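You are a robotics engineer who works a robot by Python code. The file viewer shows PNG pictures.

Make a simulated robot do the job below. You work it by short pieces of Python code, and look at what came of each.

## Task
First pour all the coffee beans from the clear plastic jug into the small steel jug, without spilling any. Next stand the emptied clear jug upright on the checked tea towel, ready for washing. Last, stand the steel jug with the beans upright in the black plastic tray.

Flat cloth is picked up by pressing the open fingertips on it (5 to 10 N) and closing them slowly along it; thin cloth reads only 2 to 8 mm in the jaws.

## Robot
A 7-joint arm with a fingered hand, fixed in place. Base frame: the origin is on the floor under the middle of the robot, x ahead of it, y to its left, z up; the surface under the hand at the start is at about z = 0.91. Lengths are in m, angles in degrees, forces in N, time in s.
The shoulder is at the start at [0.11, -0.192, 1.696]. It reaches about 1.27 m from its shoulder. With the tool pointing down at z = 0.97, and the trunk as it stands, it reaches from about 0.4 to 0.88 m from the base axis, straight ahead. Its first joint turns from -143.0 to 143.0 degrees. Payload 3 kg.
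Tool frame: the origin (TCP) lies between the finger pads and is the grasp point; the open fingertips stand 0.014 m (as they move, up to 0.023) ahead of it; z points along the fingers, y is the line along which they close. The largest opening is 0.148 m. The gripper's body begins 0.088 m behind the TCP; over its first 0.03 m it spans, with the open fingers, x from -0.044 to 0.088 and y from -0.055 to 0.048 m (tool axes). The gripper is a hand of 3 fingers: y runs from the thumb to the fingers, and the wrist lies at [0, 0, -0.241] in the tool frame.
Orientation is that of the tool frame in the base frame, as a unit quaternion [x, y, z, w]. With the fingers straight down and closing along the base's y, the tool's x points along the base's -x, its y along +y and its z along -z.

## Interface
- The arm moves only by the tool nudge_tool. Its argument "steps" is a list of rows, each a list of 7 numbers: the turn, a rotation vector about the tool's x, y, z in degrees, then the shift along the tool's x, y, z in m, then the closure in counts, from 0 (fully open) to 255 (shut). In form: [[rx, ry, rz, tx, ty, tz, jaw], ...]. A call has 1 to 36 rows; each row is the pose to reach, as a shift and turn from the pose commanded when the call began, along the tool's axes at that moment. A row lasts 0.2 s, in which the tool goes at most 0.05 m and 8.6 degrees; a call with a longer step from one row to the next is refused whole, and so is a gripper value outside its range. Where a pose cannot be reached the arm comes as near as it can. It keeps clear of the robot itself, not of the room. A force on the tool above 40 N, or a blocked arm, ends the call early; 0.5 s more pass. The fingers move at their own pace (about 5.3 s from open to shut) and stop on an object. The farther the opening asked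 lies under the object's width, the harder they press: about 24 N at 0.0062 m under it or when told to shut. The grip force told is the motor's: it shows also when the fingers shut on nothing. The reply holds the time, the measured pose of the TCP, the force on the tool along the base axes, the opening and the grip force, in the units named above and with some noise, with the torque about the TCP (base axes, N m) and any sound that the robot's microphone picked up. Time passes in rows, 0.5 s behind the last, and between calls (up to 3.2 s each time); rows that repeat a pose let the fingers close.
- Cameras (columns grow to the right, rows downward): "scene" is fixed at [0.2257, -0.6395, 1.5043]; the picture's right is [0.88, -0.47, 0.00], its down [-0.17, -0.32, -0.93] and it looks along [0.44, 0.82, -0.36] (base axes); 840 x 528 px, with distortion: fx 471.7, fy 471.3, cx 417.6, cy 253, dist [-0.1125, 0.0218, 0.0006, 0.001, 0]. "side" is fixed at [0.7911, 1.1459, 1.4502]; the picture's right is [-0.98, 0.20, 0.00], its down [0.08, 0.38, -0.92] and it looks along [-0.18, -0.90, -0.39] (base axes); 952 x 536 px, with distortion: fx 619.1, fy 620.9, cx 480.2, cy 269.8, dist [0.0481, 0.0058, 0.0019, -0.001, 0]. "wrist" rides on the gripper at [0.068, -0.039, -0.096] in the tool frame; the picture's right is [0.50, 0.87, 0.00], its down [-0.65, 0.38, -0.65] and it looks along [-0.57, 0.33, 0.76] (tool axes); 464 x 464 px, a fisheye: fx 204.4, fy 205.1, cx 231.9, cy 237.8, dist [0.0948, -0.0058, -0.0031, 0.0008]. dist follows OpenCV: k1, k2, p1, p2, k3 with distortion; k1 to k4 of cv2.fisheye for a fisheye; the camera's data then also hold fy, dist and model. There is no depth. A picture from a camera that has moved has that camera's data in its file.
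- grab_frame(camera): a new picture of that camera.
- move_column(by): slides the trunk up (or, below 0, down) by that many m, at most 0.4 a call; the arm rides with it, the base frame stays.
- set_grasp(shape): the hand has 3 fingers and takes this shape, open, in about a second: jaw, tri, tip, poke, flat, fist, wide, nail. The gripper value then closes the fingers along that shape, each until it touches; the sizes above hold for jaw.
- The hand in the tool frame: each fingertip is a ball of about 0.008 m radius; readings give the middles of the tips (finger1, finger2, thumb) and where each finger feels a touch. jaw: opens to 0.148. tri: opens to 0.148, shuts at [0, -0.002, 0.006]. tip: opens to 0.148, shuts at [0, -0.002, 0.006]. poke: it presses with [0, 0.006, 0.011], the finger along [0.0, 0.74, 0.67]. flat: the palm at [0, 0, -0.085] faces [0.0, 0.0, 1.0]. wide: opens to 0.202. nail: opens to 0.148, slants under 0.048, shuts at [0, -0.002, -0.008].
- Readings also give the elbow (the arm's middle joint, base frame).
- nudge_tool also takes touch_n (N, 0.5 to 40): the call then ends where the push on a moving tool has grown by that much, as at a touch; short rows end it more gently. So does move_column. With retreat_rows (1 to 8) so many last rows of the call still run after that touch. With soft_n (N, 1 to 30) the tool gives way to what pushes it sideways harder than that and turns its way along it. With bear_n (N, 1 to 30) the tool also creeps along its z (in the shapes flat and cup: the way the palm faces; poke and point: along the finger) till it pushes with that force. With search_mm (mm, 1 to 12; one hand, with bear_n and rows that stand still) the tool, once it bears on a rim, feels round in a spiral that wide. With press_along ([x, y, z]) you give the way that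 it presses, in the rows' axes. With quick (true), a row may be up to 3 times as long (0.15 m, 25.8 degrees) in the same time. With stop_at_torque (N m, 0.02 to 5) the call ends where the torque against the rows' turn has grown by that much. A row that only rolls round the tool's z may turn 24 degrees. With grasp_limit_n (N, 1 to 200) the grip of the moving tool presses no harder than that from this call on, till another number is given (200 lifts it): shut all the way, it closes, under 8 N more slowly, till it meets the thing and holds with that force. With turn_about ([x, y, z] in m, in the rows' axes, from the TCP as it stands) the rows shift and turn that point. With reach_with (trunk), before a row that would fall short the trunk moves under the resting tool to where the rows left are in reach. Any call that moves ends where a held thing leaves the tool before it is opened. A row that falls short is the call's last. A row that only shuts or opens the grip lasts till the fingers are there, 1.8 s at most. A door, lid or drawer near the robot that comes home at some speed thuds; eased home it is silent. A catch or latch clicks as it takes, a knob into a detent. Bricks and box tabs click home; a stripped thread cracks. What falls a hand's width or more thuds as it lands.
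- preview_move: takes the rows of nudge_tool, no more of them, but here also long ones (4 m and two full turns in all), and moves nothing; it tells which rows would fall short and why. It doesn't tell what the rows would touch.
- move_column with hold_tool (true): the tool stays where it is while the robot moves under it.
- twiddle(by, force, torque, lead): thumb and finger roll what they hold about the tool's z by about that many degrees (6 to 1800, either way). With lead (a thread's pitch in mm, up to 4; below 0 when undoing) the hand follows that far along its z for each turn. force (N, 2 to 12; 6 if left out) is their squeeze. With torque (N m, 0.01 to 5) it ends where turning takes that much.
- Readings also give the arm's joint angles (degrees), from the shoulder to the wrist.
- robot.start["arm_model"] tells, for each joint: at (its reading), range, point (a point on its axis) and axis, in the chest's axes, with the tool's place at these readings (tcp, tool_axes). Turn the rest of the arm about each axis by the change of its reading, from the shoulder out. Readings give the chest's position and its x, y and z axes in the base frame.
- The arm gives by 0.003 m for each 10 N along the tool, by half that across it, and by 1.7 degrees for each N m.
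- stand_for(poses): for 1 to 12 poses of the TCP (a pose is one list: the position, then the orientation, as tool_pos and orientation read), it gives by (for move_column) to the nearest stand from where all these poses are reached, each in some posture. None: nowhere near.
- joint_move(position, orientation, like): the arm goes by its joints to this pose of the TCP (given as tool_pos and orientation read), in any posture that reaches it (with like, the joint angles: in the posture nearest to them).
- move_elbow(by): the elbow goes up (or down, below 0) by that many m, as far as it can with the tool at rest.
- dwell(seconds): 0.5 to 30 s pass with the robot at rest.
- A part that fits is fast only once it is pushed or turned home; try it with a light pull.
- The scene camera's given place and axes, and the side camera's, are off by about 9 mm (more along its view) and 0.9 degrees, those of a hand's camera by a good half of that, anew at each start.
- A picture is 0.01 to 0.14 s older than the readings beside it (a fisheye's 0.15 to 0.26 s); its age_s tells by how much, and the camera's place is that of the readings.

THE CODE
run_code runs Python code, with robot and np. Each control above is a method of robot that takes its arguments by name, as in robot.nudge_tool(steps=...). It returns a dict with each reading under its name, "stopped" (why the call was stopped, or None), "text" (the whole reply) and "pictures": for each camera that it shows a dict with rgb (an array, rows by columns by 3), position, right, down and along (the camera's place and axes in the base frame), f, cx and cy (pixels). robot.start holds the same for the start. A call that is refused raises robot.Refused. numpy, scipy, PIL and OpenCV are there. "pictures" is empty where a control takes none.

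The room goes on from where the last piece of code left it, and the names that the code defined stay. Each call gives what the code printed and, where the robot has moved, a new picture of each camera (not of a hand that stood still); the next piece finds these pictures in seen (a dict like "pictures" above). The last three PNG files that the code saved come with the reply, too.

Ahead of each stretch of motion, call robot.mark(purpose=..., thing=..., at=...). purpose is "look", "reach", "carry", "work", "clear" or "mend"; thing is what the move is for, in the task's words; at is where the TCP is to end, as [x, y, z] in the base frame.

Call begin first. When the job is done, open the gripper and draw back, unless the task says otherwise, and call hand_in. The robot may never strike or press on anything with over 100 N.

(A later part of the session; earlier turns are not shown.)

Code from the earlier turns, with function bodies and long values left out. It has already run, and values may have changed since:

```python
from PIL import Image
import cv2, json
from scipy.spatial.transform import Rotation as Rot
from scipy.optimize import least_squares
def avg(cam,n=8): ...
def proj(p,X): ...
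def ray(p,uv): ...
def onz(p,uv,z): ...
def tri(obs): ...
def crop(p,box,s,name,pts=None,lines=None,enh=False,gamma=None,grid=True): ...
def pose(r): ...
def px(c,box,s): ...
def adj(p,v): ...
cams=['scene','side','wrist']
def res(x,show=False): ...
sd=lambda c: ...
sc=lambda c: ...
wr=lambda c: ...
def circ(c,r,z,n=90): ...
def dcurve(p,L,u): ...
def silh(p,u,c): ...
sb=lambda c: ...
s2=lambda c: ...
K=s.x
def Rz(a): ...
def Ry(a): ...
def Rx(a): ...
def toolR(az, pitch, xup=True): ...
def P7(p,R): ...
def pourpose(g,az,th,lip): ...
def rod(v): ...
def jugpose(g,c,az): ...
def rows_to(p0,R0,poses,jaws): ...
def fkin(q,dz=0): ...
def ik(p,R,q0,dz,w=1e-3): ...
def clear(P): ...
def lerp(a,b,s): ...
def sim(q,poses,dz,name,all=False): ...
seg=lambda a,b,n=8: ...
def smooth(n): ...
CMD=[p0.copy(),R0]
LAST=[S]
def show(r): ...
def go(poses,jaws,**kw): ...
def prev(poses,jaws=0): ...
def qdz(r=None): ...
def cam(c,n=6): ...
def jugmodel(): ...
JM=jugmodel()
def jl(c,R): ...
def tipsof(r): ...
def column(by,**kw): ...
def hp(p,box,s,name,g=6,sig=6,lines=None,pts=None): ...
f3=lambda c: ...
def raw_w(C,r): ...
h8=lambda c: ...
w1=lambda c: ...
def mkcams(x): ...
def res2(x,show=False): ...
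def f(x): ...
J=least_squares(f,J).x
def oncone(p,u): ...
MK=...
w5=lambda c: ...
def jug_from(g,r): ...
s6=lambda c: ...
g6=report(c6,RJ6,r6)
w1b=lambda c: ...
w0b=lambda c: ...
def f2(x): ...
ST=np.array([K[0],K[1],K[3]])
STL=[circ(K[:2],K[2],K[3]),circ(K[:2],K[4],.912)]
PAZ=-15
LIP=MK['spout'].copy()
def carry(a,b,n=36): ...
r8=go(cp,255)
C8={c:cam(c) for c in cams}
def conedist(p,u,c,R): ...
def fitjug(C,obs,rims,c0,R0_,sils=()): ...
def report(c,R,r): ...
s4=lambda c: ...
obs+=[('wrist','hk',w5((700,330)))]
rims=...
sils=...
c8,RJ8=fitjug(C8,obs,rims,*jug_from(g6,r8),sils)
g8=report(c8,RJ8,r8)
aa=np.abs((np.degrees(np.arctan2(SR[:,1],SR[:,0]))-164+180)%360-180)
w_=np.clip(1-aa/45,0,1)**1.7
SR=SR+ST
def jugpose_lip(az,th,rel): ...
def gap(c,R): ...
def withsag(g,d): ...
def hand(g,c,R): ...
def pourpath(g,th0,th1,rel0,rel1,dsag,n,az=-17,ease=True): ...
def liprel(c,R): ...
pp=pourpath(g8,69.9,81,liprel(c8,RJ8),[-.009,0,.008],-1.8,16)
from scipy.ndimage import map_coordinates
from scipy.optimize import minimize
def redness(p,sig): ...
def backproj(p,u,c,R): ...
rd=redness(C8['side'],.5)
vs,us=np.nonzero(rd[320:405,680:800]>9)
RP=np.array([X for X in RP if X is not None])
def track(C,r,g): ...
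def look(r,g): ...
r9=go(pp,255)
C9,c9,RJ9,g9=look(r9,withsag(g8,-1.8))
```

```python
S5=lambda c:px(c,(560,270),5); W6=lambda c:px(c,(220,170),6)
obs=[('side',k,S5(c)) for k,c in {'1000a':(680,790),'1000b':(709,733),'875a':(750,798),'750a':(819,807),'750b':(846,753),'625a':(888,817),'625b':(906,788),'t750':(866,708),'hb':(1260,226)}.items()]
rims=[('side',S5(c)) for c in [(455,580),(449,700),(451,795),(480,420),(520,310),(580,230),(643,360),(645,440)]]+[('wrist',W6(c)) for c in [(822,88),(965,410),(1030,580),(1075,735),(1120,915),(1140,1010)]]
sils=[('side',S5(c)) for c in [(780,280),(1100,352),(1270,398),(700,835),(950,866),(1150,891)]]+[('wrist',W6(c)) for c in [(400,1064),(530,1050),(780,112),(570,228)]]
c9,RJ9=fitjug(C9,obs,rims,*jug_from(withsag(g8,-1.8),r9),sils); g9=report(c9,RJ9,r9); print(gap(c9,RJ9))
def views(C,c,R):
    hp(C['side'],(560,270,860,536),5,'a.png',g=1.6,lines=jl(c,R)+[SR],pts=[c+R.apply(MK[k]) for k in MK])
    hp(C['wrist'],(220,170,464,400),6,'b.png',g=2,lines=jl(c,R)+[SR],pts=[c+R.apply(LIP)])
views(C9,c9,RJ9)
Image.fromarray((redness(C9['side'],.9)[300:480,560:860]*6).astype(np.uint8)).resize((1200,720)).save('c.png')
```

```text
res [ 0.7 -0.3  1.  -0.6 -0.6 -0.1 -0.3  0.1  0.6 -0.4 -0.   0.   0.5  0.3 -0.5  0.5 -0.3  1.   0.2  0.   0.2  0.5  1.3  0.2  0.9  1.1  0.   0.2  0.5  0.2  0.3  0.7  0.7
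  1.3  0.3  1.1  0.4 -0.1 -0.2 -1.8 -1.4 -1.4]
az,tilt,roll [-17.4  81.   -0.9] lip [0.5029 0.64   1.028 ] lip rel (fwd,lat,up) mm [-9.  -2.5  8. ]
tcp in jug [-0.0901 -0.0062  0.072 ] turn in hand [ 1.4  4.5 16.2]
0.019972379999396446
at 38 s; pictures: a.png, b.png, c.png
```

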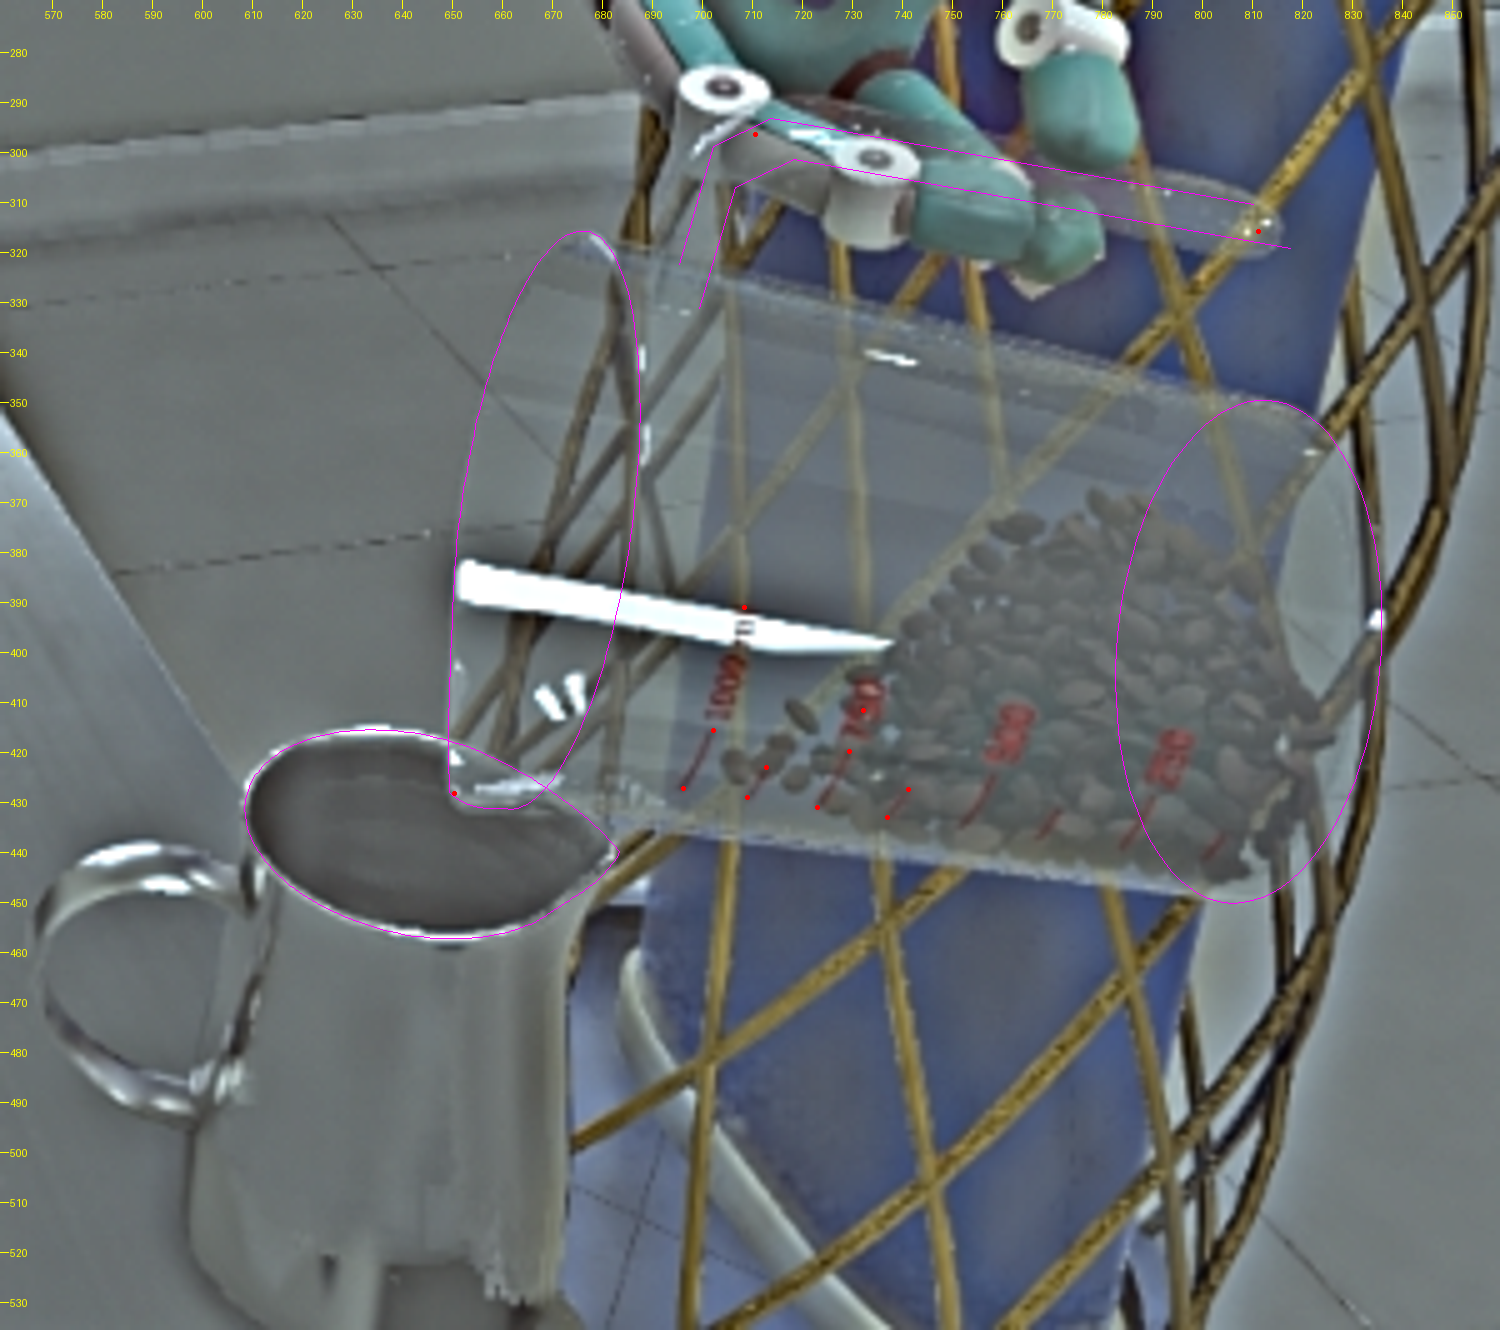

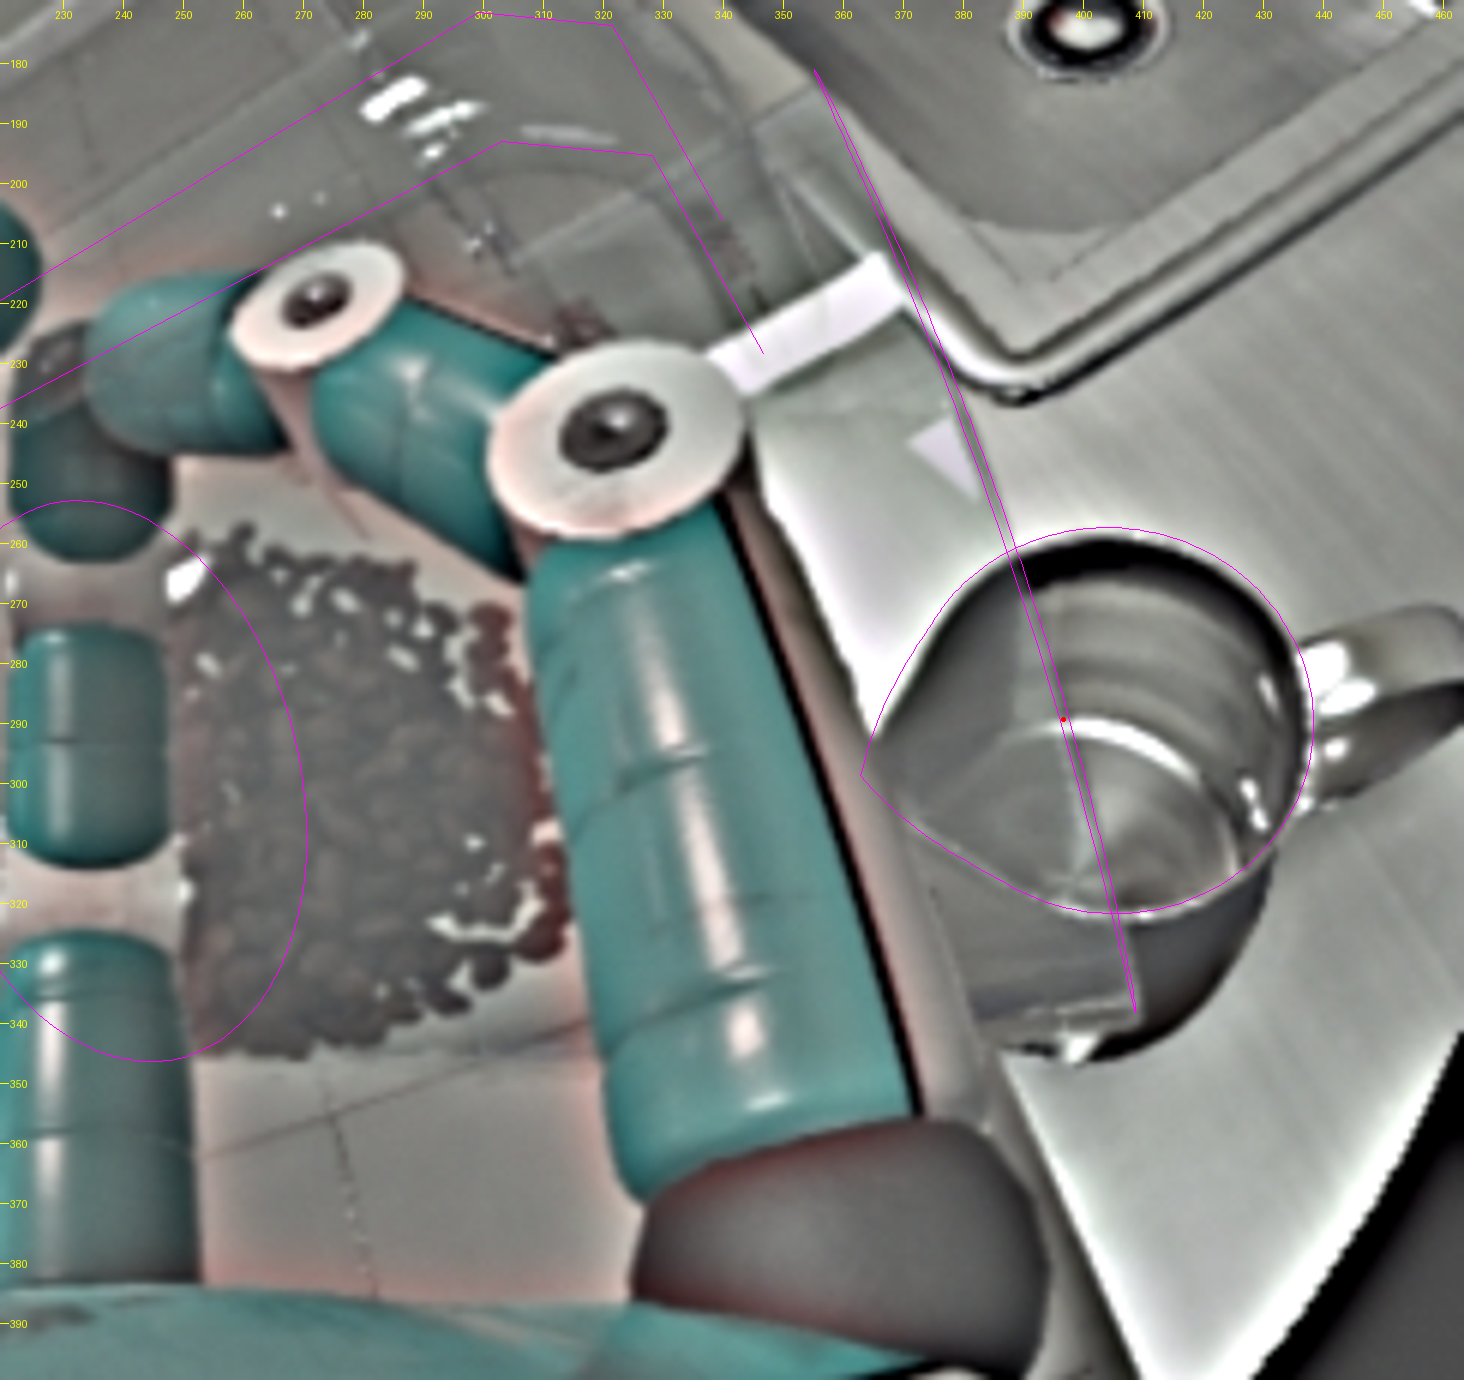

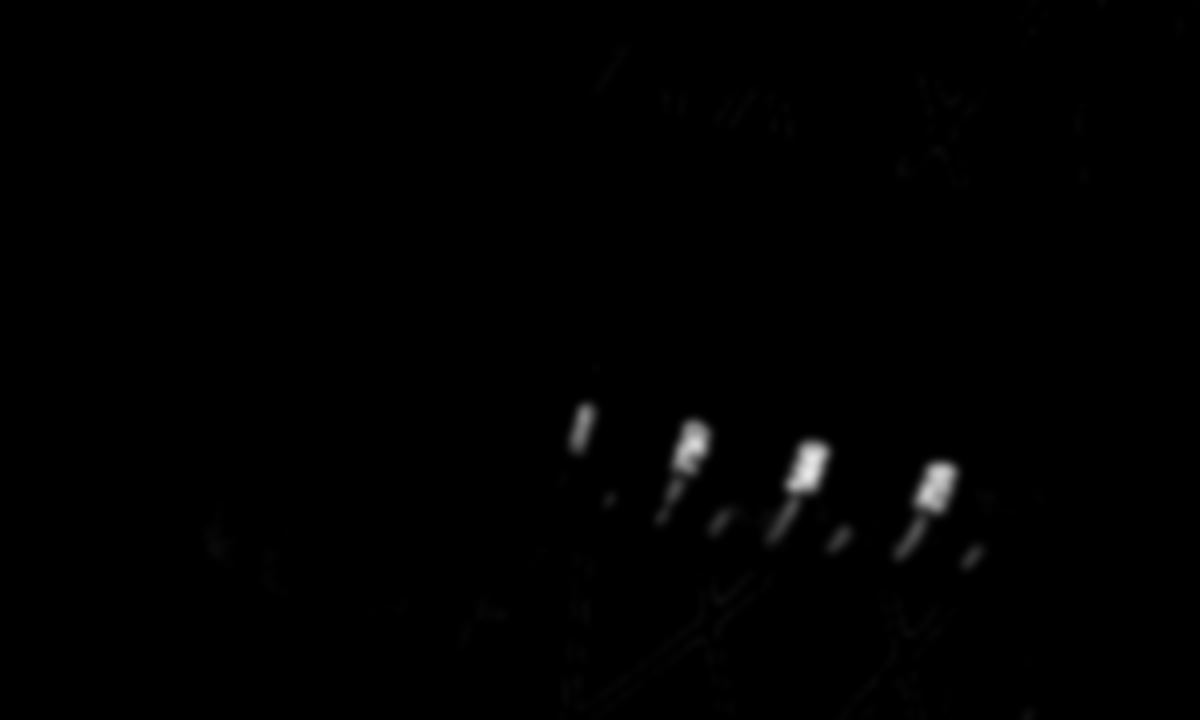

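```python
def pourpath(g,c,R,th1,rel1,dsag,n,az=-17,k=.4):
    # moves from the measured jug pose; corrections blend in over the first part
    th0=R.as_euler('ZXY',degrees=True)[2]; rel0=liprel(c,R)
    a=hand(g,*jugpose_lip(az,th0,rel0)); dp=CMD[0]-a[0]; dR=(CMD[1]*a[1].inv()).as_rotvec()
    pm,Rm=pose(LAST[0]); off=CMD[0]-pm; offR=(CMD[1]*Rm.inv()).as_rotvec()
    out=[]
    for s in np.linspace(0,1,n+1)[1:]:
        u=min(1,s/k); u=u*u*(3-2*u)
        p,Rr=hand(withsag(g,dsag*s),*jugpose_lip(az,th0+(th1-th0)*s,rel0+(np.array(rel1)-rel0)*u))
        out.append((p+dp*(1-u)+off*u,Rot.from_rotvec(dR*(1-u)+offR*u)*Rr))
    return out
def blobs(p,c,R):
    im=redness(p,.9); out={}
    for k in TX:
        u=proj(p,c+R.apply(TX[k]))[0]
        for it in range(12):
            vv,uu=np.mgrid[int(u[1])-12:int(u[1])+13,int(u[0])-12:int(u[0])+13]
            w=im[vv,uu]; w=np.clip(w-.4*w.max(),0,None); u=np.array([(w*uu).sum(),(w*vv).sum()])/w.sum()
        out[k]=u
    return out
TX={k:backproj(C9['side'],S5(c),c9,RJ9) for k,c in {'b750':(866,708),'b500':(1012,732),'b250':(1172,758)}.items()}
TX={k:backproj(C9['side'],u,c9,RJ9) for k,u in blobs(C9['side'],c9,RJ9).items()}; MK.update(TX); print(TX)
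def track(C,r,g):
    p,Rt=pose(r); c0,R0_=jug_from(g,r); B=blobs(C['side'],c0,R0_)
    def ps(x):
        R=Rt*Rot.from_rotvec(np.radians(x[3:]))*Rt.inv()*R0_; return p+x[:3]/1000-R.apply(g[0]),R
    def f(x):
        c,R=ps(x); return np.r_[np.concatenate([proj(C['side'],c+R.apply(TX[k]))[0]-B[k] for k in B])/.5,x[:3]/1.0,x[3:]/[.5,.5,3]]
    s=least_squares(f,np.zeros(6)); print('fit',s.x.round(2),(s.fun[:6]*.5).round(1)); return ps(s.x)
def look(r,g):
    C={c:cam(c,4) for c in cams}; c,R=track(C,r,g); g=report(c,R,r); print('gap mm',round(1000*gap(c,R),1)); views(C,c,R)
    return C,c,R,g
pp=pourpath(g9,c9,RJ9,90,[-.010,-.0005,-.004],-1.0,32)
r10=go(pp,255)
C10,c10,RJ10,g10=look(r10,withsag(g9,-1.0))
```

```text
{'b750': array([-0.0046,  0.055 ,  0.0918]), 'b500': array([-0.0039,  0.0537,  0.0639]), 'b250': array([-0.0046,  0.052 ,  0.034 ])}
time_s: 45.3
tool_pos: [0.4343, 0.6558, 1.1767]
orientation: [0.716, 0.068, 0.115, -0.685]
ft_force: [-0.7, -0.1, -2.1]
torque: [-0.01, -0.02, 0.03]
gripper_width: 0.0111
grasp_force: 23.3
shape: jaw
fingertips: [[0.003, 0.0072, 0.0009], [-0.0066, 0.0045, 0.005], [-0.0001, -0.0143, 0.0048]]
touch: [-, [-0.0033, 0.0025, 0.0048], [-0.0012, -0.0082, 0.0046]]
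joint angles: [-26.0, 9.1, -30.4, 17.9, 15.5, -15.5, 101.2]
elbow: [0.2471, 0.1813, 1.122]
joints allow a turn about the tool's z of: [70.0, -310.0]
trunk travel left (down, up): [-0.664, 0.226]
chest position: [0.0002, 0.0013, 1.4593]
chest axes: [[1.0, 0.0, -0.0009], [0.0, 1.0, -0.0004], [0.0009, 0.0004, 1.0]]
err mm [-2.5 -0.5 -0.2] deg [ 0.09  0.16 -0.16]
fit [ 0.15 -0.69  0.85 -0.07  0.17 -2.47] [ 0.3 -0.   0.   0.3 -0.2 -0.1]
az,tilt,roll [-17.4  87.7   0.5] lip [0.509  0.6402 1.0187] lip rel (fwd,lat,up) mm [-3.2 -0.7 -1.4]
tcp in jug [-0.0892 -0.0056  0.0717] turn in hand [ 1.5  4.6 12.7]
gap mm 14.6
at 45 s; pictures: scene, wrist, side, a.png, b.png
```

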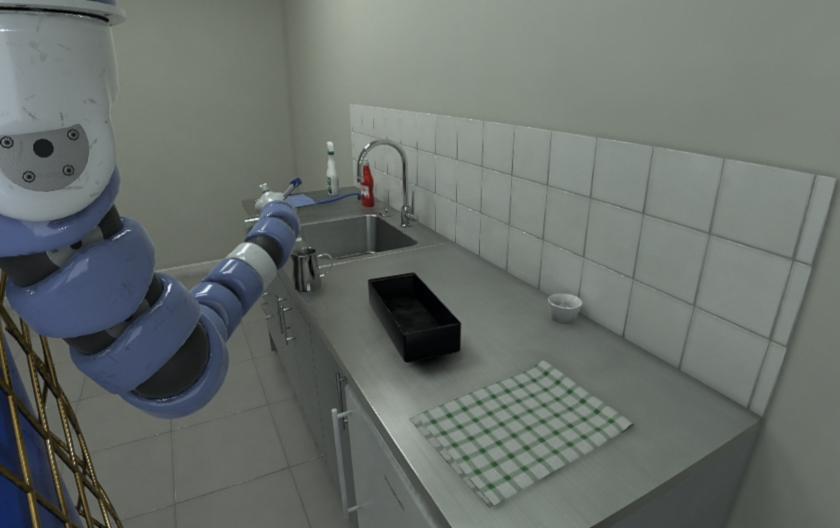

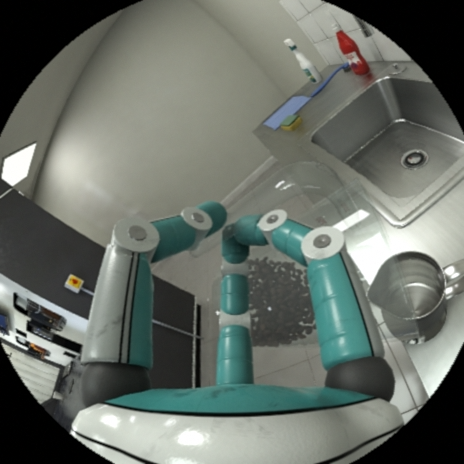

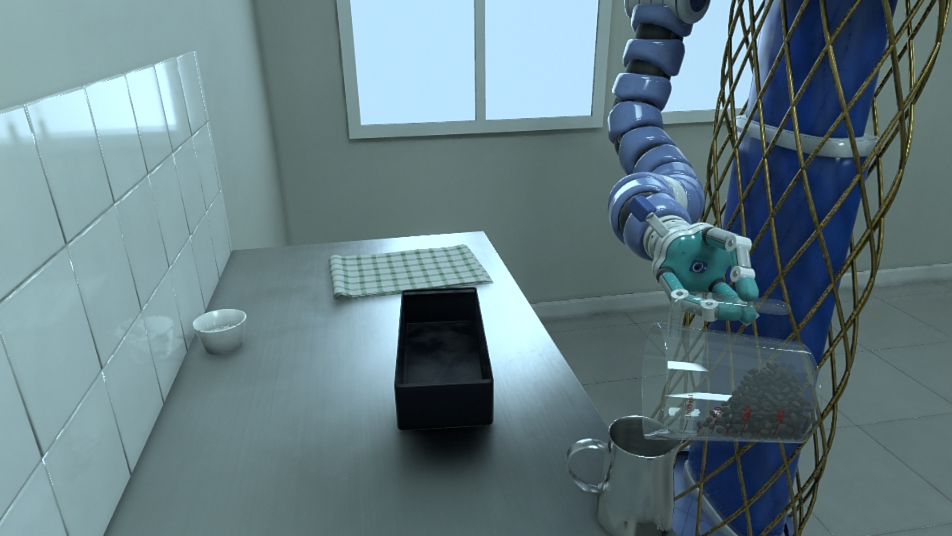

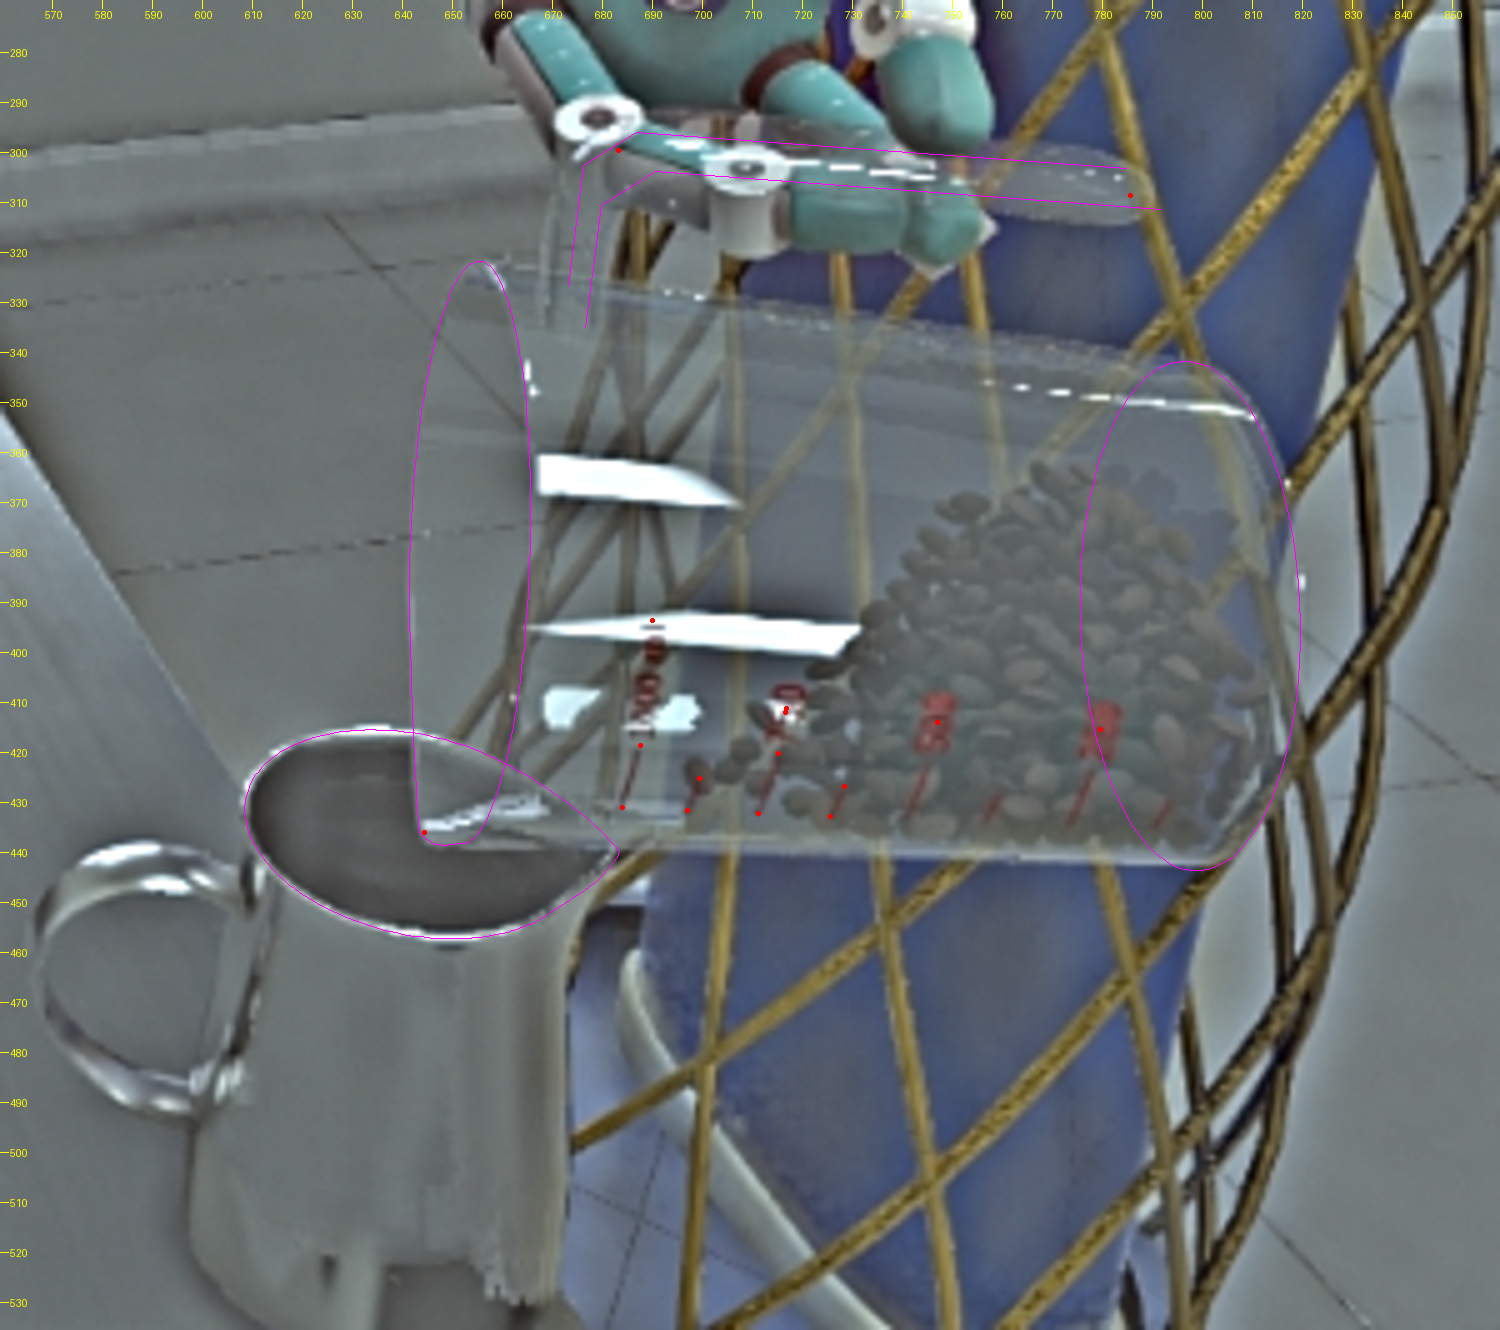

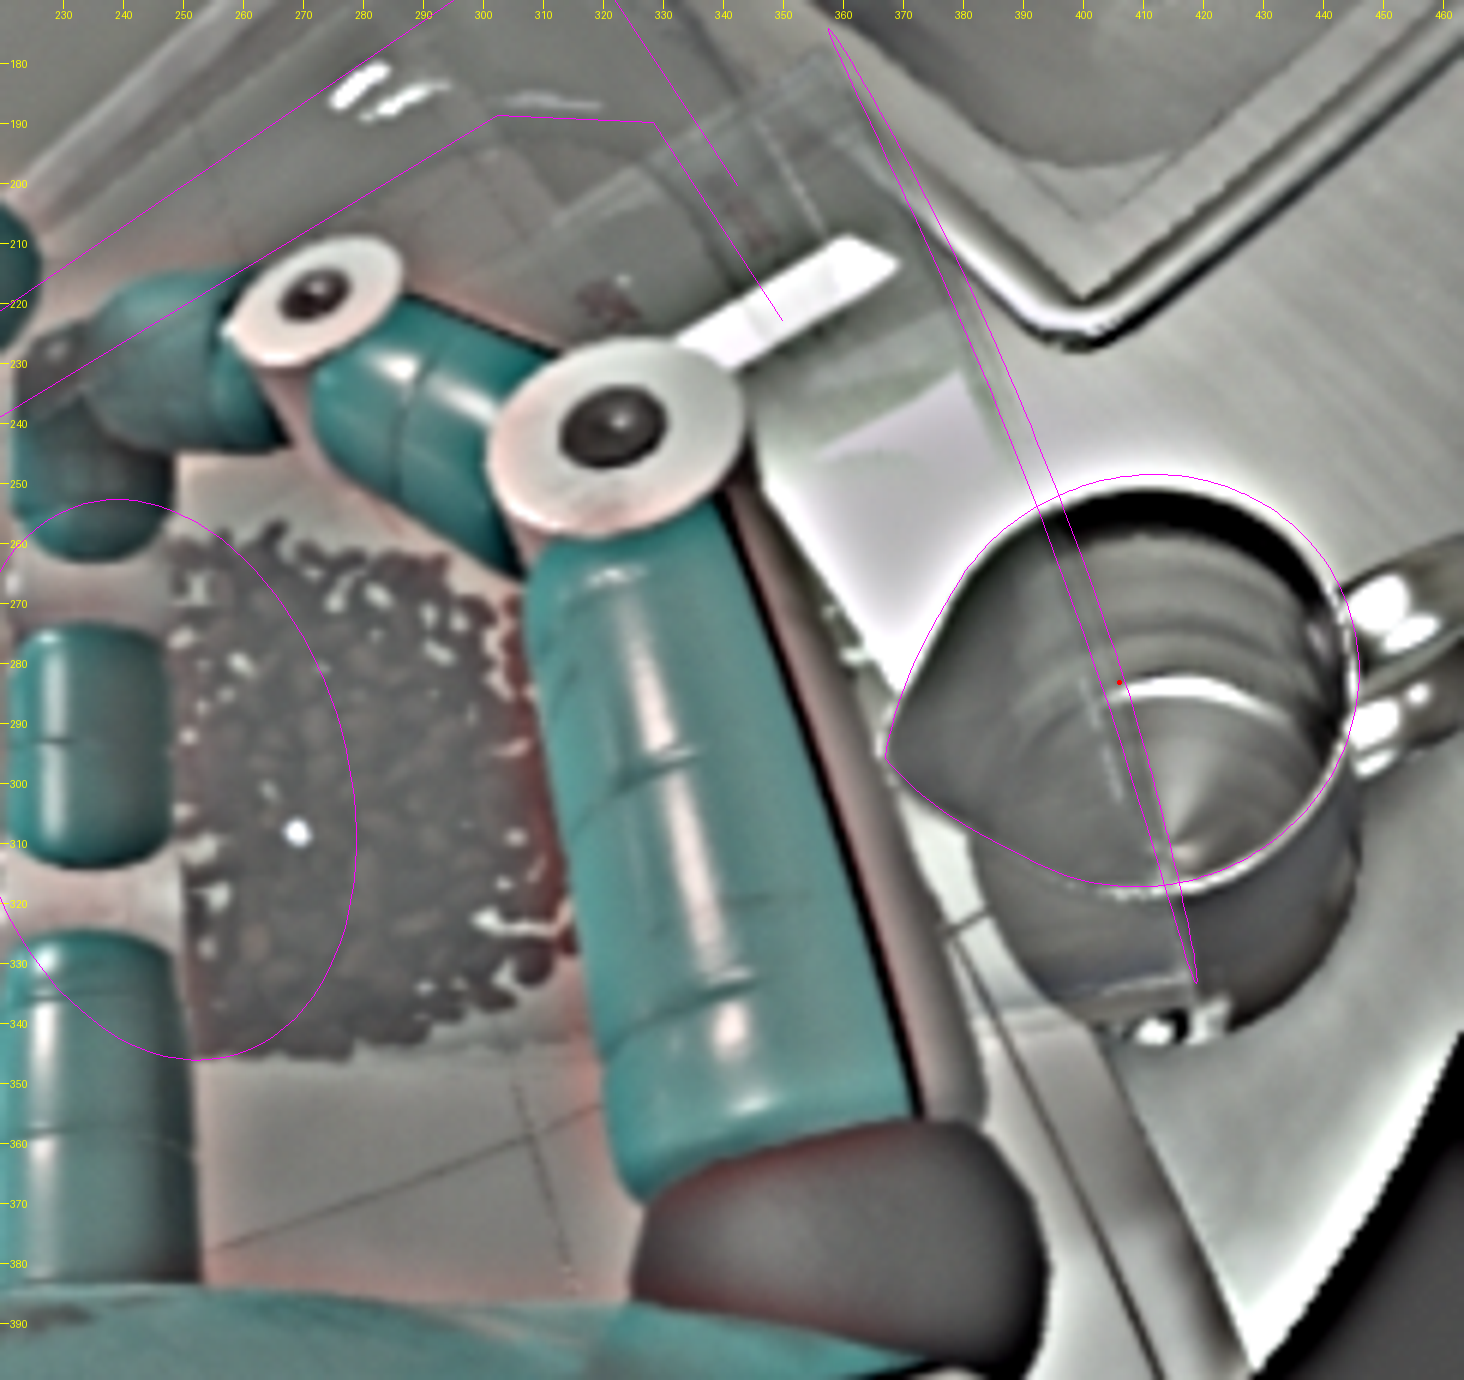

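```python
pp=pourpath(g10,c10,RJ10,94.5,[-.010,0,-.006],-3.3,32)
r11=go(pp,255)
C11,c11,RJ11,g11=look(r11,withsag(g10,-3.3))
```

```text
time_s: 52.4
tool_pos: [0.4473, 0.6543, 1.1808]
orientation: [0.712, 0.011, 0.051, -0.7]
ft_force: [-0.4, -0.9, -2.3]
torque: [0.0, -0.06, -0.01]
gripper_width: 0.0111
grasp_force: 23.9
shape: jaw
fingertips: [[0.003, 0.0072, 0.0009], [-0.0051, 0.0046, 0.0046], [-0.0001, -0.0143, 0.0048]]
touch: [-, [-0.0026, 0.0031, 0.0046], [-0.0008, -0.0089, 0.0044]]
joint angles: [-26.9, 9.8, -28.0, 17.9, 21.4, -15.7, 111.0]
elbow: [0.2654, 0.1778, 1.1126]
joints allow a turn about the tool's z of: [70.0, -310.0]
trunk travel left (down, up): [-0.664, 0.226]
chest position: [0.0004, 0.0002, 1.4608]
chest axes: [[1.0, 0.0, -0.001], [0.0, 1.0, -0.0004], [0.001, 0.0004, 1.0]]
err mm [-1.8  0.2  0.7] deg [0.2  0.05 0.05]
fit [ 0.43 -0.03 -0.3  -0.05  0.04  0.18] [ 0.2 -0.3 -0.   0.2 -0.1  0. ]
az,tilt,roll [-16.8  94.6   0.1] lip [0.5036 0.6437 1.0145] lip rel (fwd,lat,up) mm [-9.3  1.3 -5.6]
tcp in jug [-0.0895 -0.0057  0.0712] turn in hand [1.6 4.6 9.6]
gap mm 12.6
at 53 s; pictures: scene, wrist, side, a.png, b.png
```

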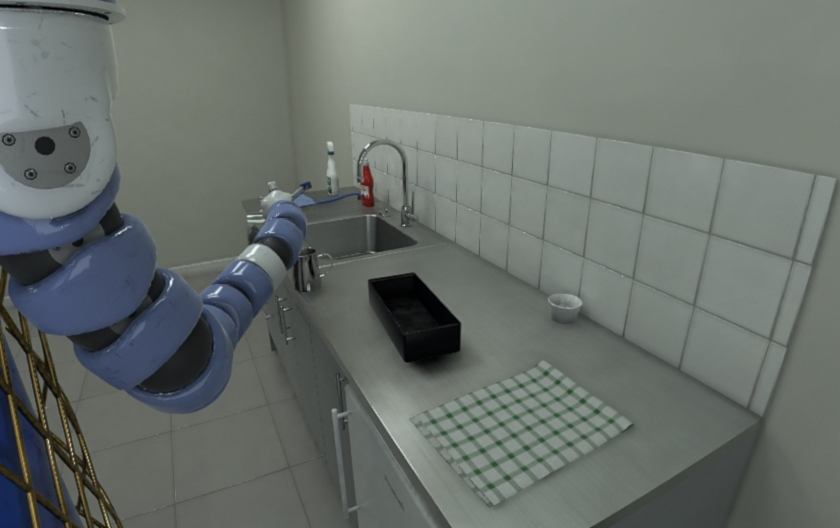

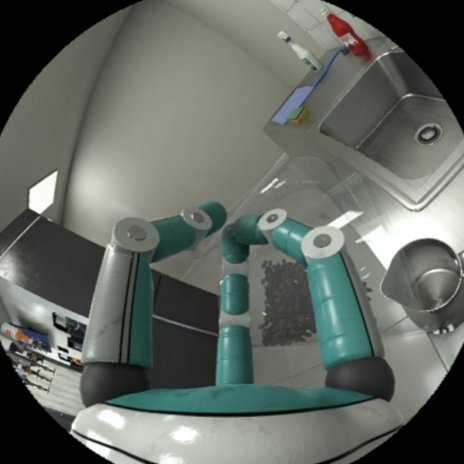

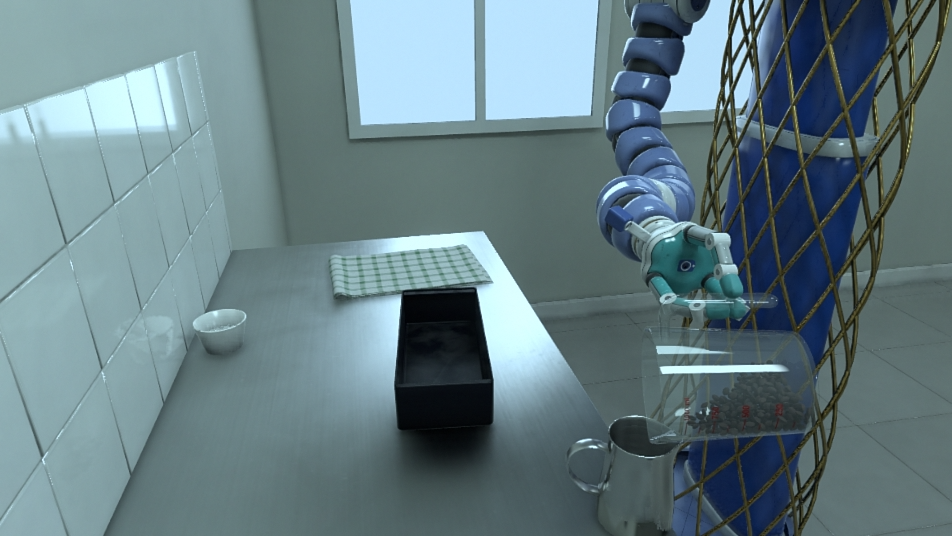

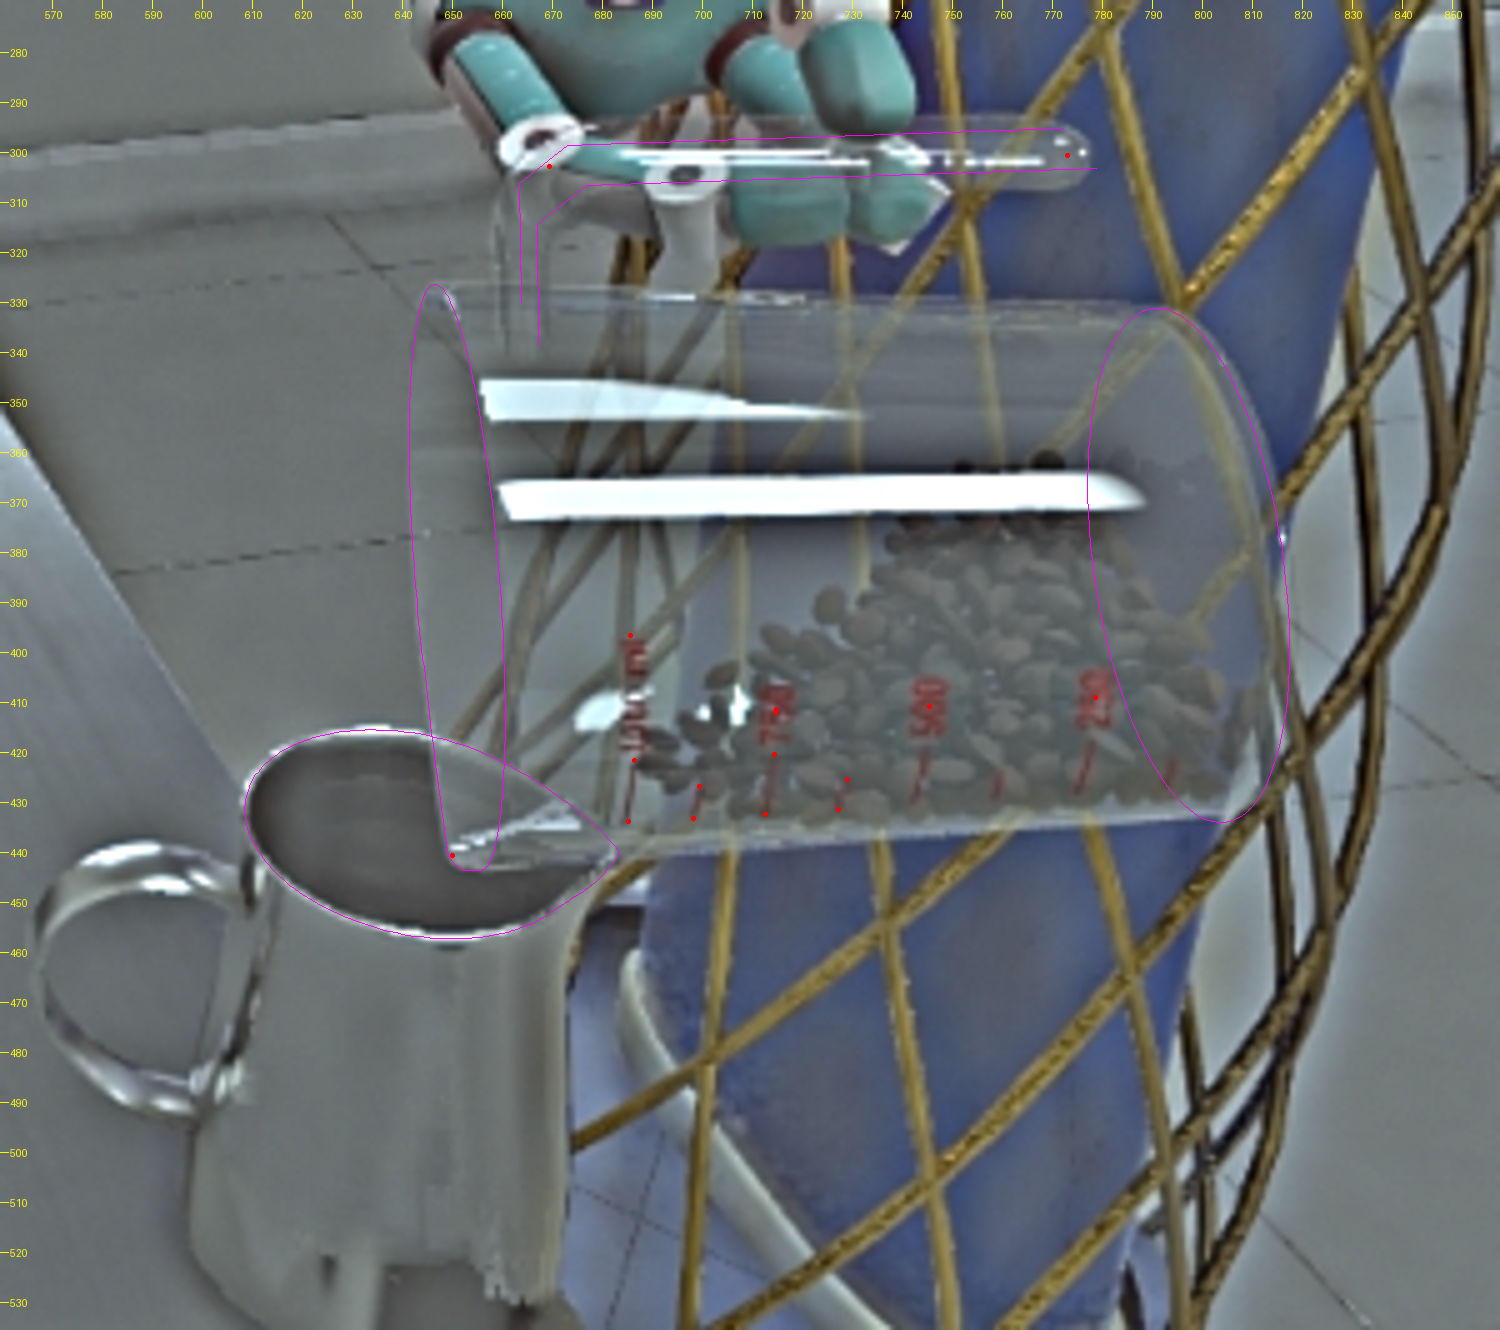

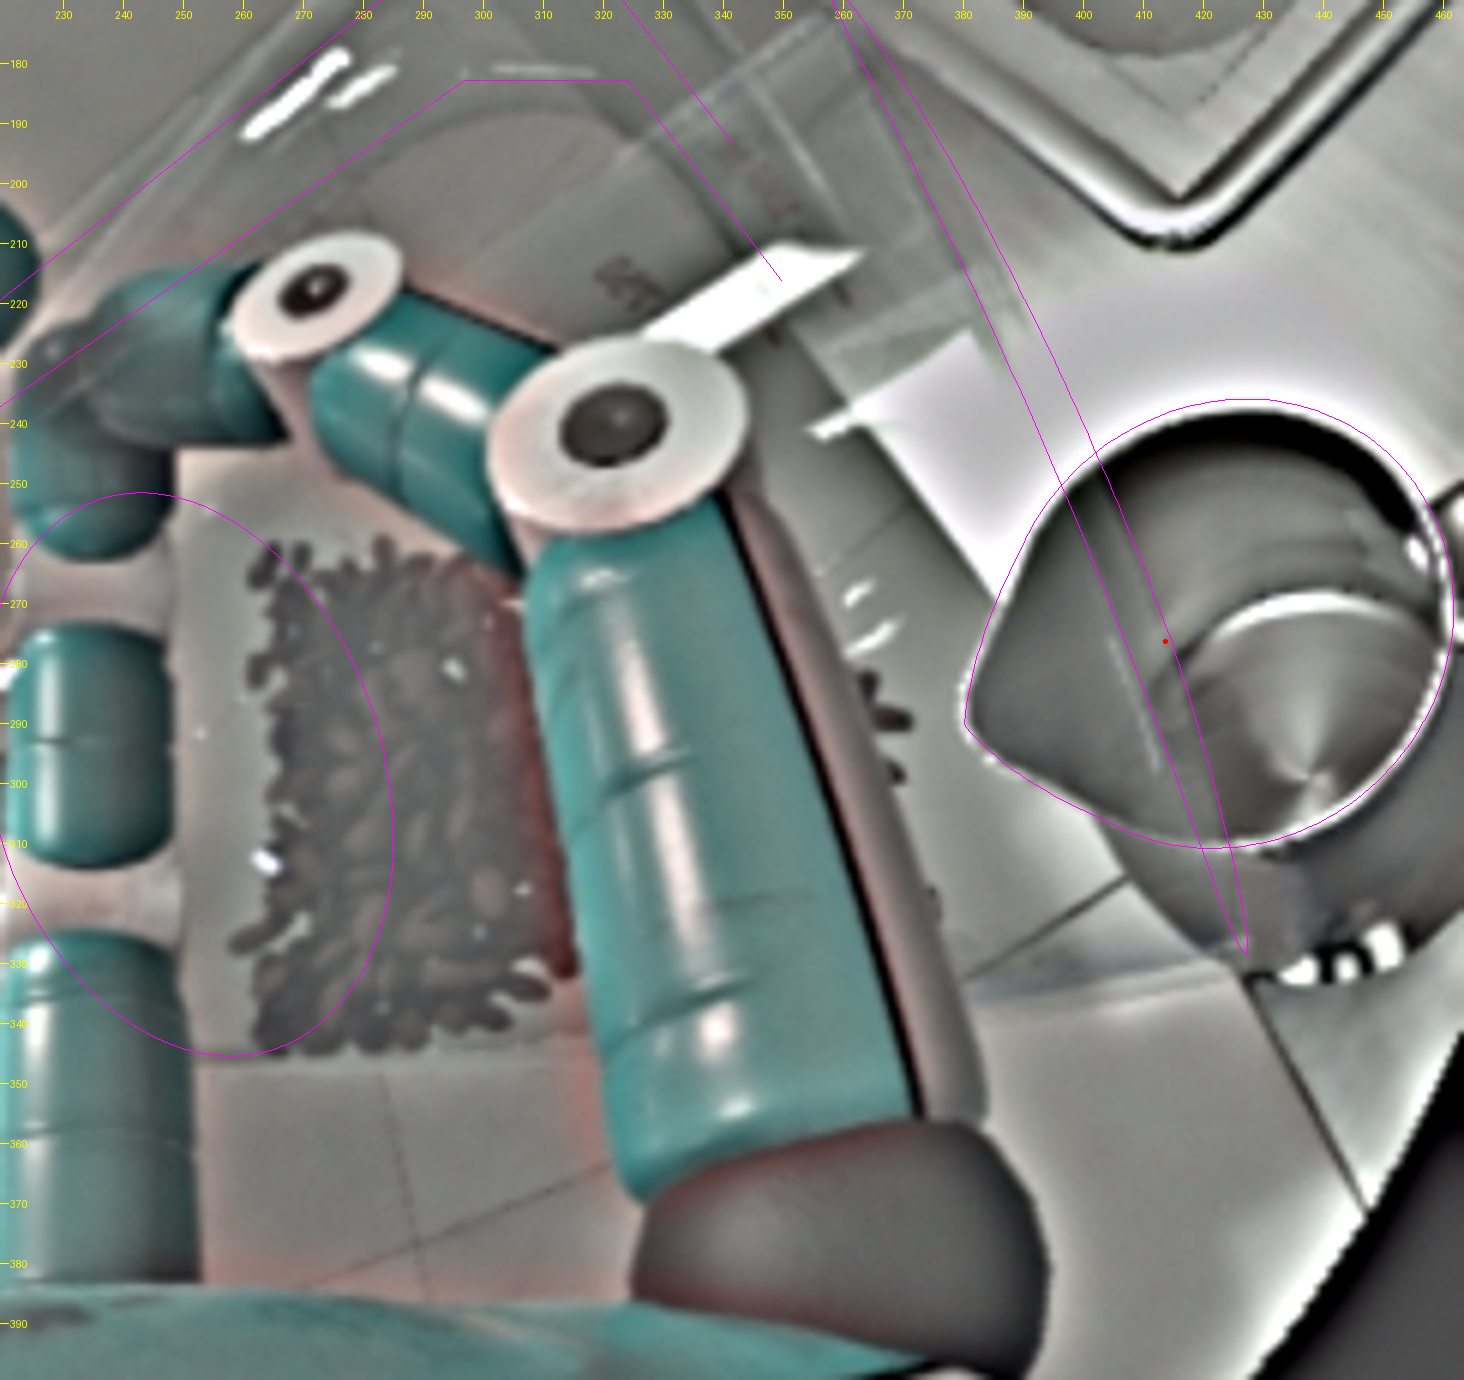

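```python
def views(C,c,R):
    hp(C['side'],(540,280,840,536),5,'a.png',g=1.4,lines=[jl(c,R)[0],SR],pts=[c+R.apply(MK[k]) for k in MK])
    crop(C['wrist'],(240,170,464,400),5,'b.png',pts=[c+R.apply(LIP)])
pp=pourpath(g11,c11,RJ11,99,[-.009,0,-.008],-1.4,36,k=.3)
r12=go(pp,255)
C12,c12,RJ12,g12=look(r12,withsag(g11,-1.4))
```

```text
time_s: 60.6
tool_pos: [0.4593, 0.6499, 1.1813]
orientation: [-0.706, 0.025, -0.017, 0.707]
ft_force: [-0.5, 0.1, -1.7]
torque: [0.0, -0.09, 0.02]
gripper_width: 0.0111
grasp_force: 23.9
shape: jaw
fingertips: [[0.0033, 0.0058, 0.0016], [-0.0047, 0.0046, 0.005], [-0.0001, -0.0143, 0.0048]]
touch: [-, [-0.0027, 0.0021, 0.0051], [0.0004, -0.0099, 0.0066]]
joint angles: [-23.8, 9.7, -28.9, 17.2, 23.1, -15.5, 113.9]
elbow: [0.2736, 0.1716, 1.1127]
joints allow a turn about the tool's z of: [60.0, -310.0]
trunk travel left (down, up): [-0.664, 0.226]
chest position: [0.0004, 0.0001, 1.4608]
chest axes: [[1.0, 0.0, -0.001], [0.0, 1.0, -0.0004], [0.001, 0.0004, 1.0]]
err mm [-2.2  0.7 -0.3] deg [0.11 0.06 0.06]
fit [ 0.1  -0.63  0.58 -0.05 -0.05 -0.  ] [-0.2 -0.2  0.2  0.4  0.1 -0.1]
az,tilt,roll [-16.9  99.   -0.1] lip [0.5033 0.6418 1.0117] lip rel (fwd,lat,up) mm [-9.2 -0.6 -8.4]
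tcp in jug [-0.0889 -0.0051  0.071 ] turn in hand [1.6 4.5 8.2]
gap mm 10.7
at 61 s; pictures: scene, wrist, side, a.png, b.png
```

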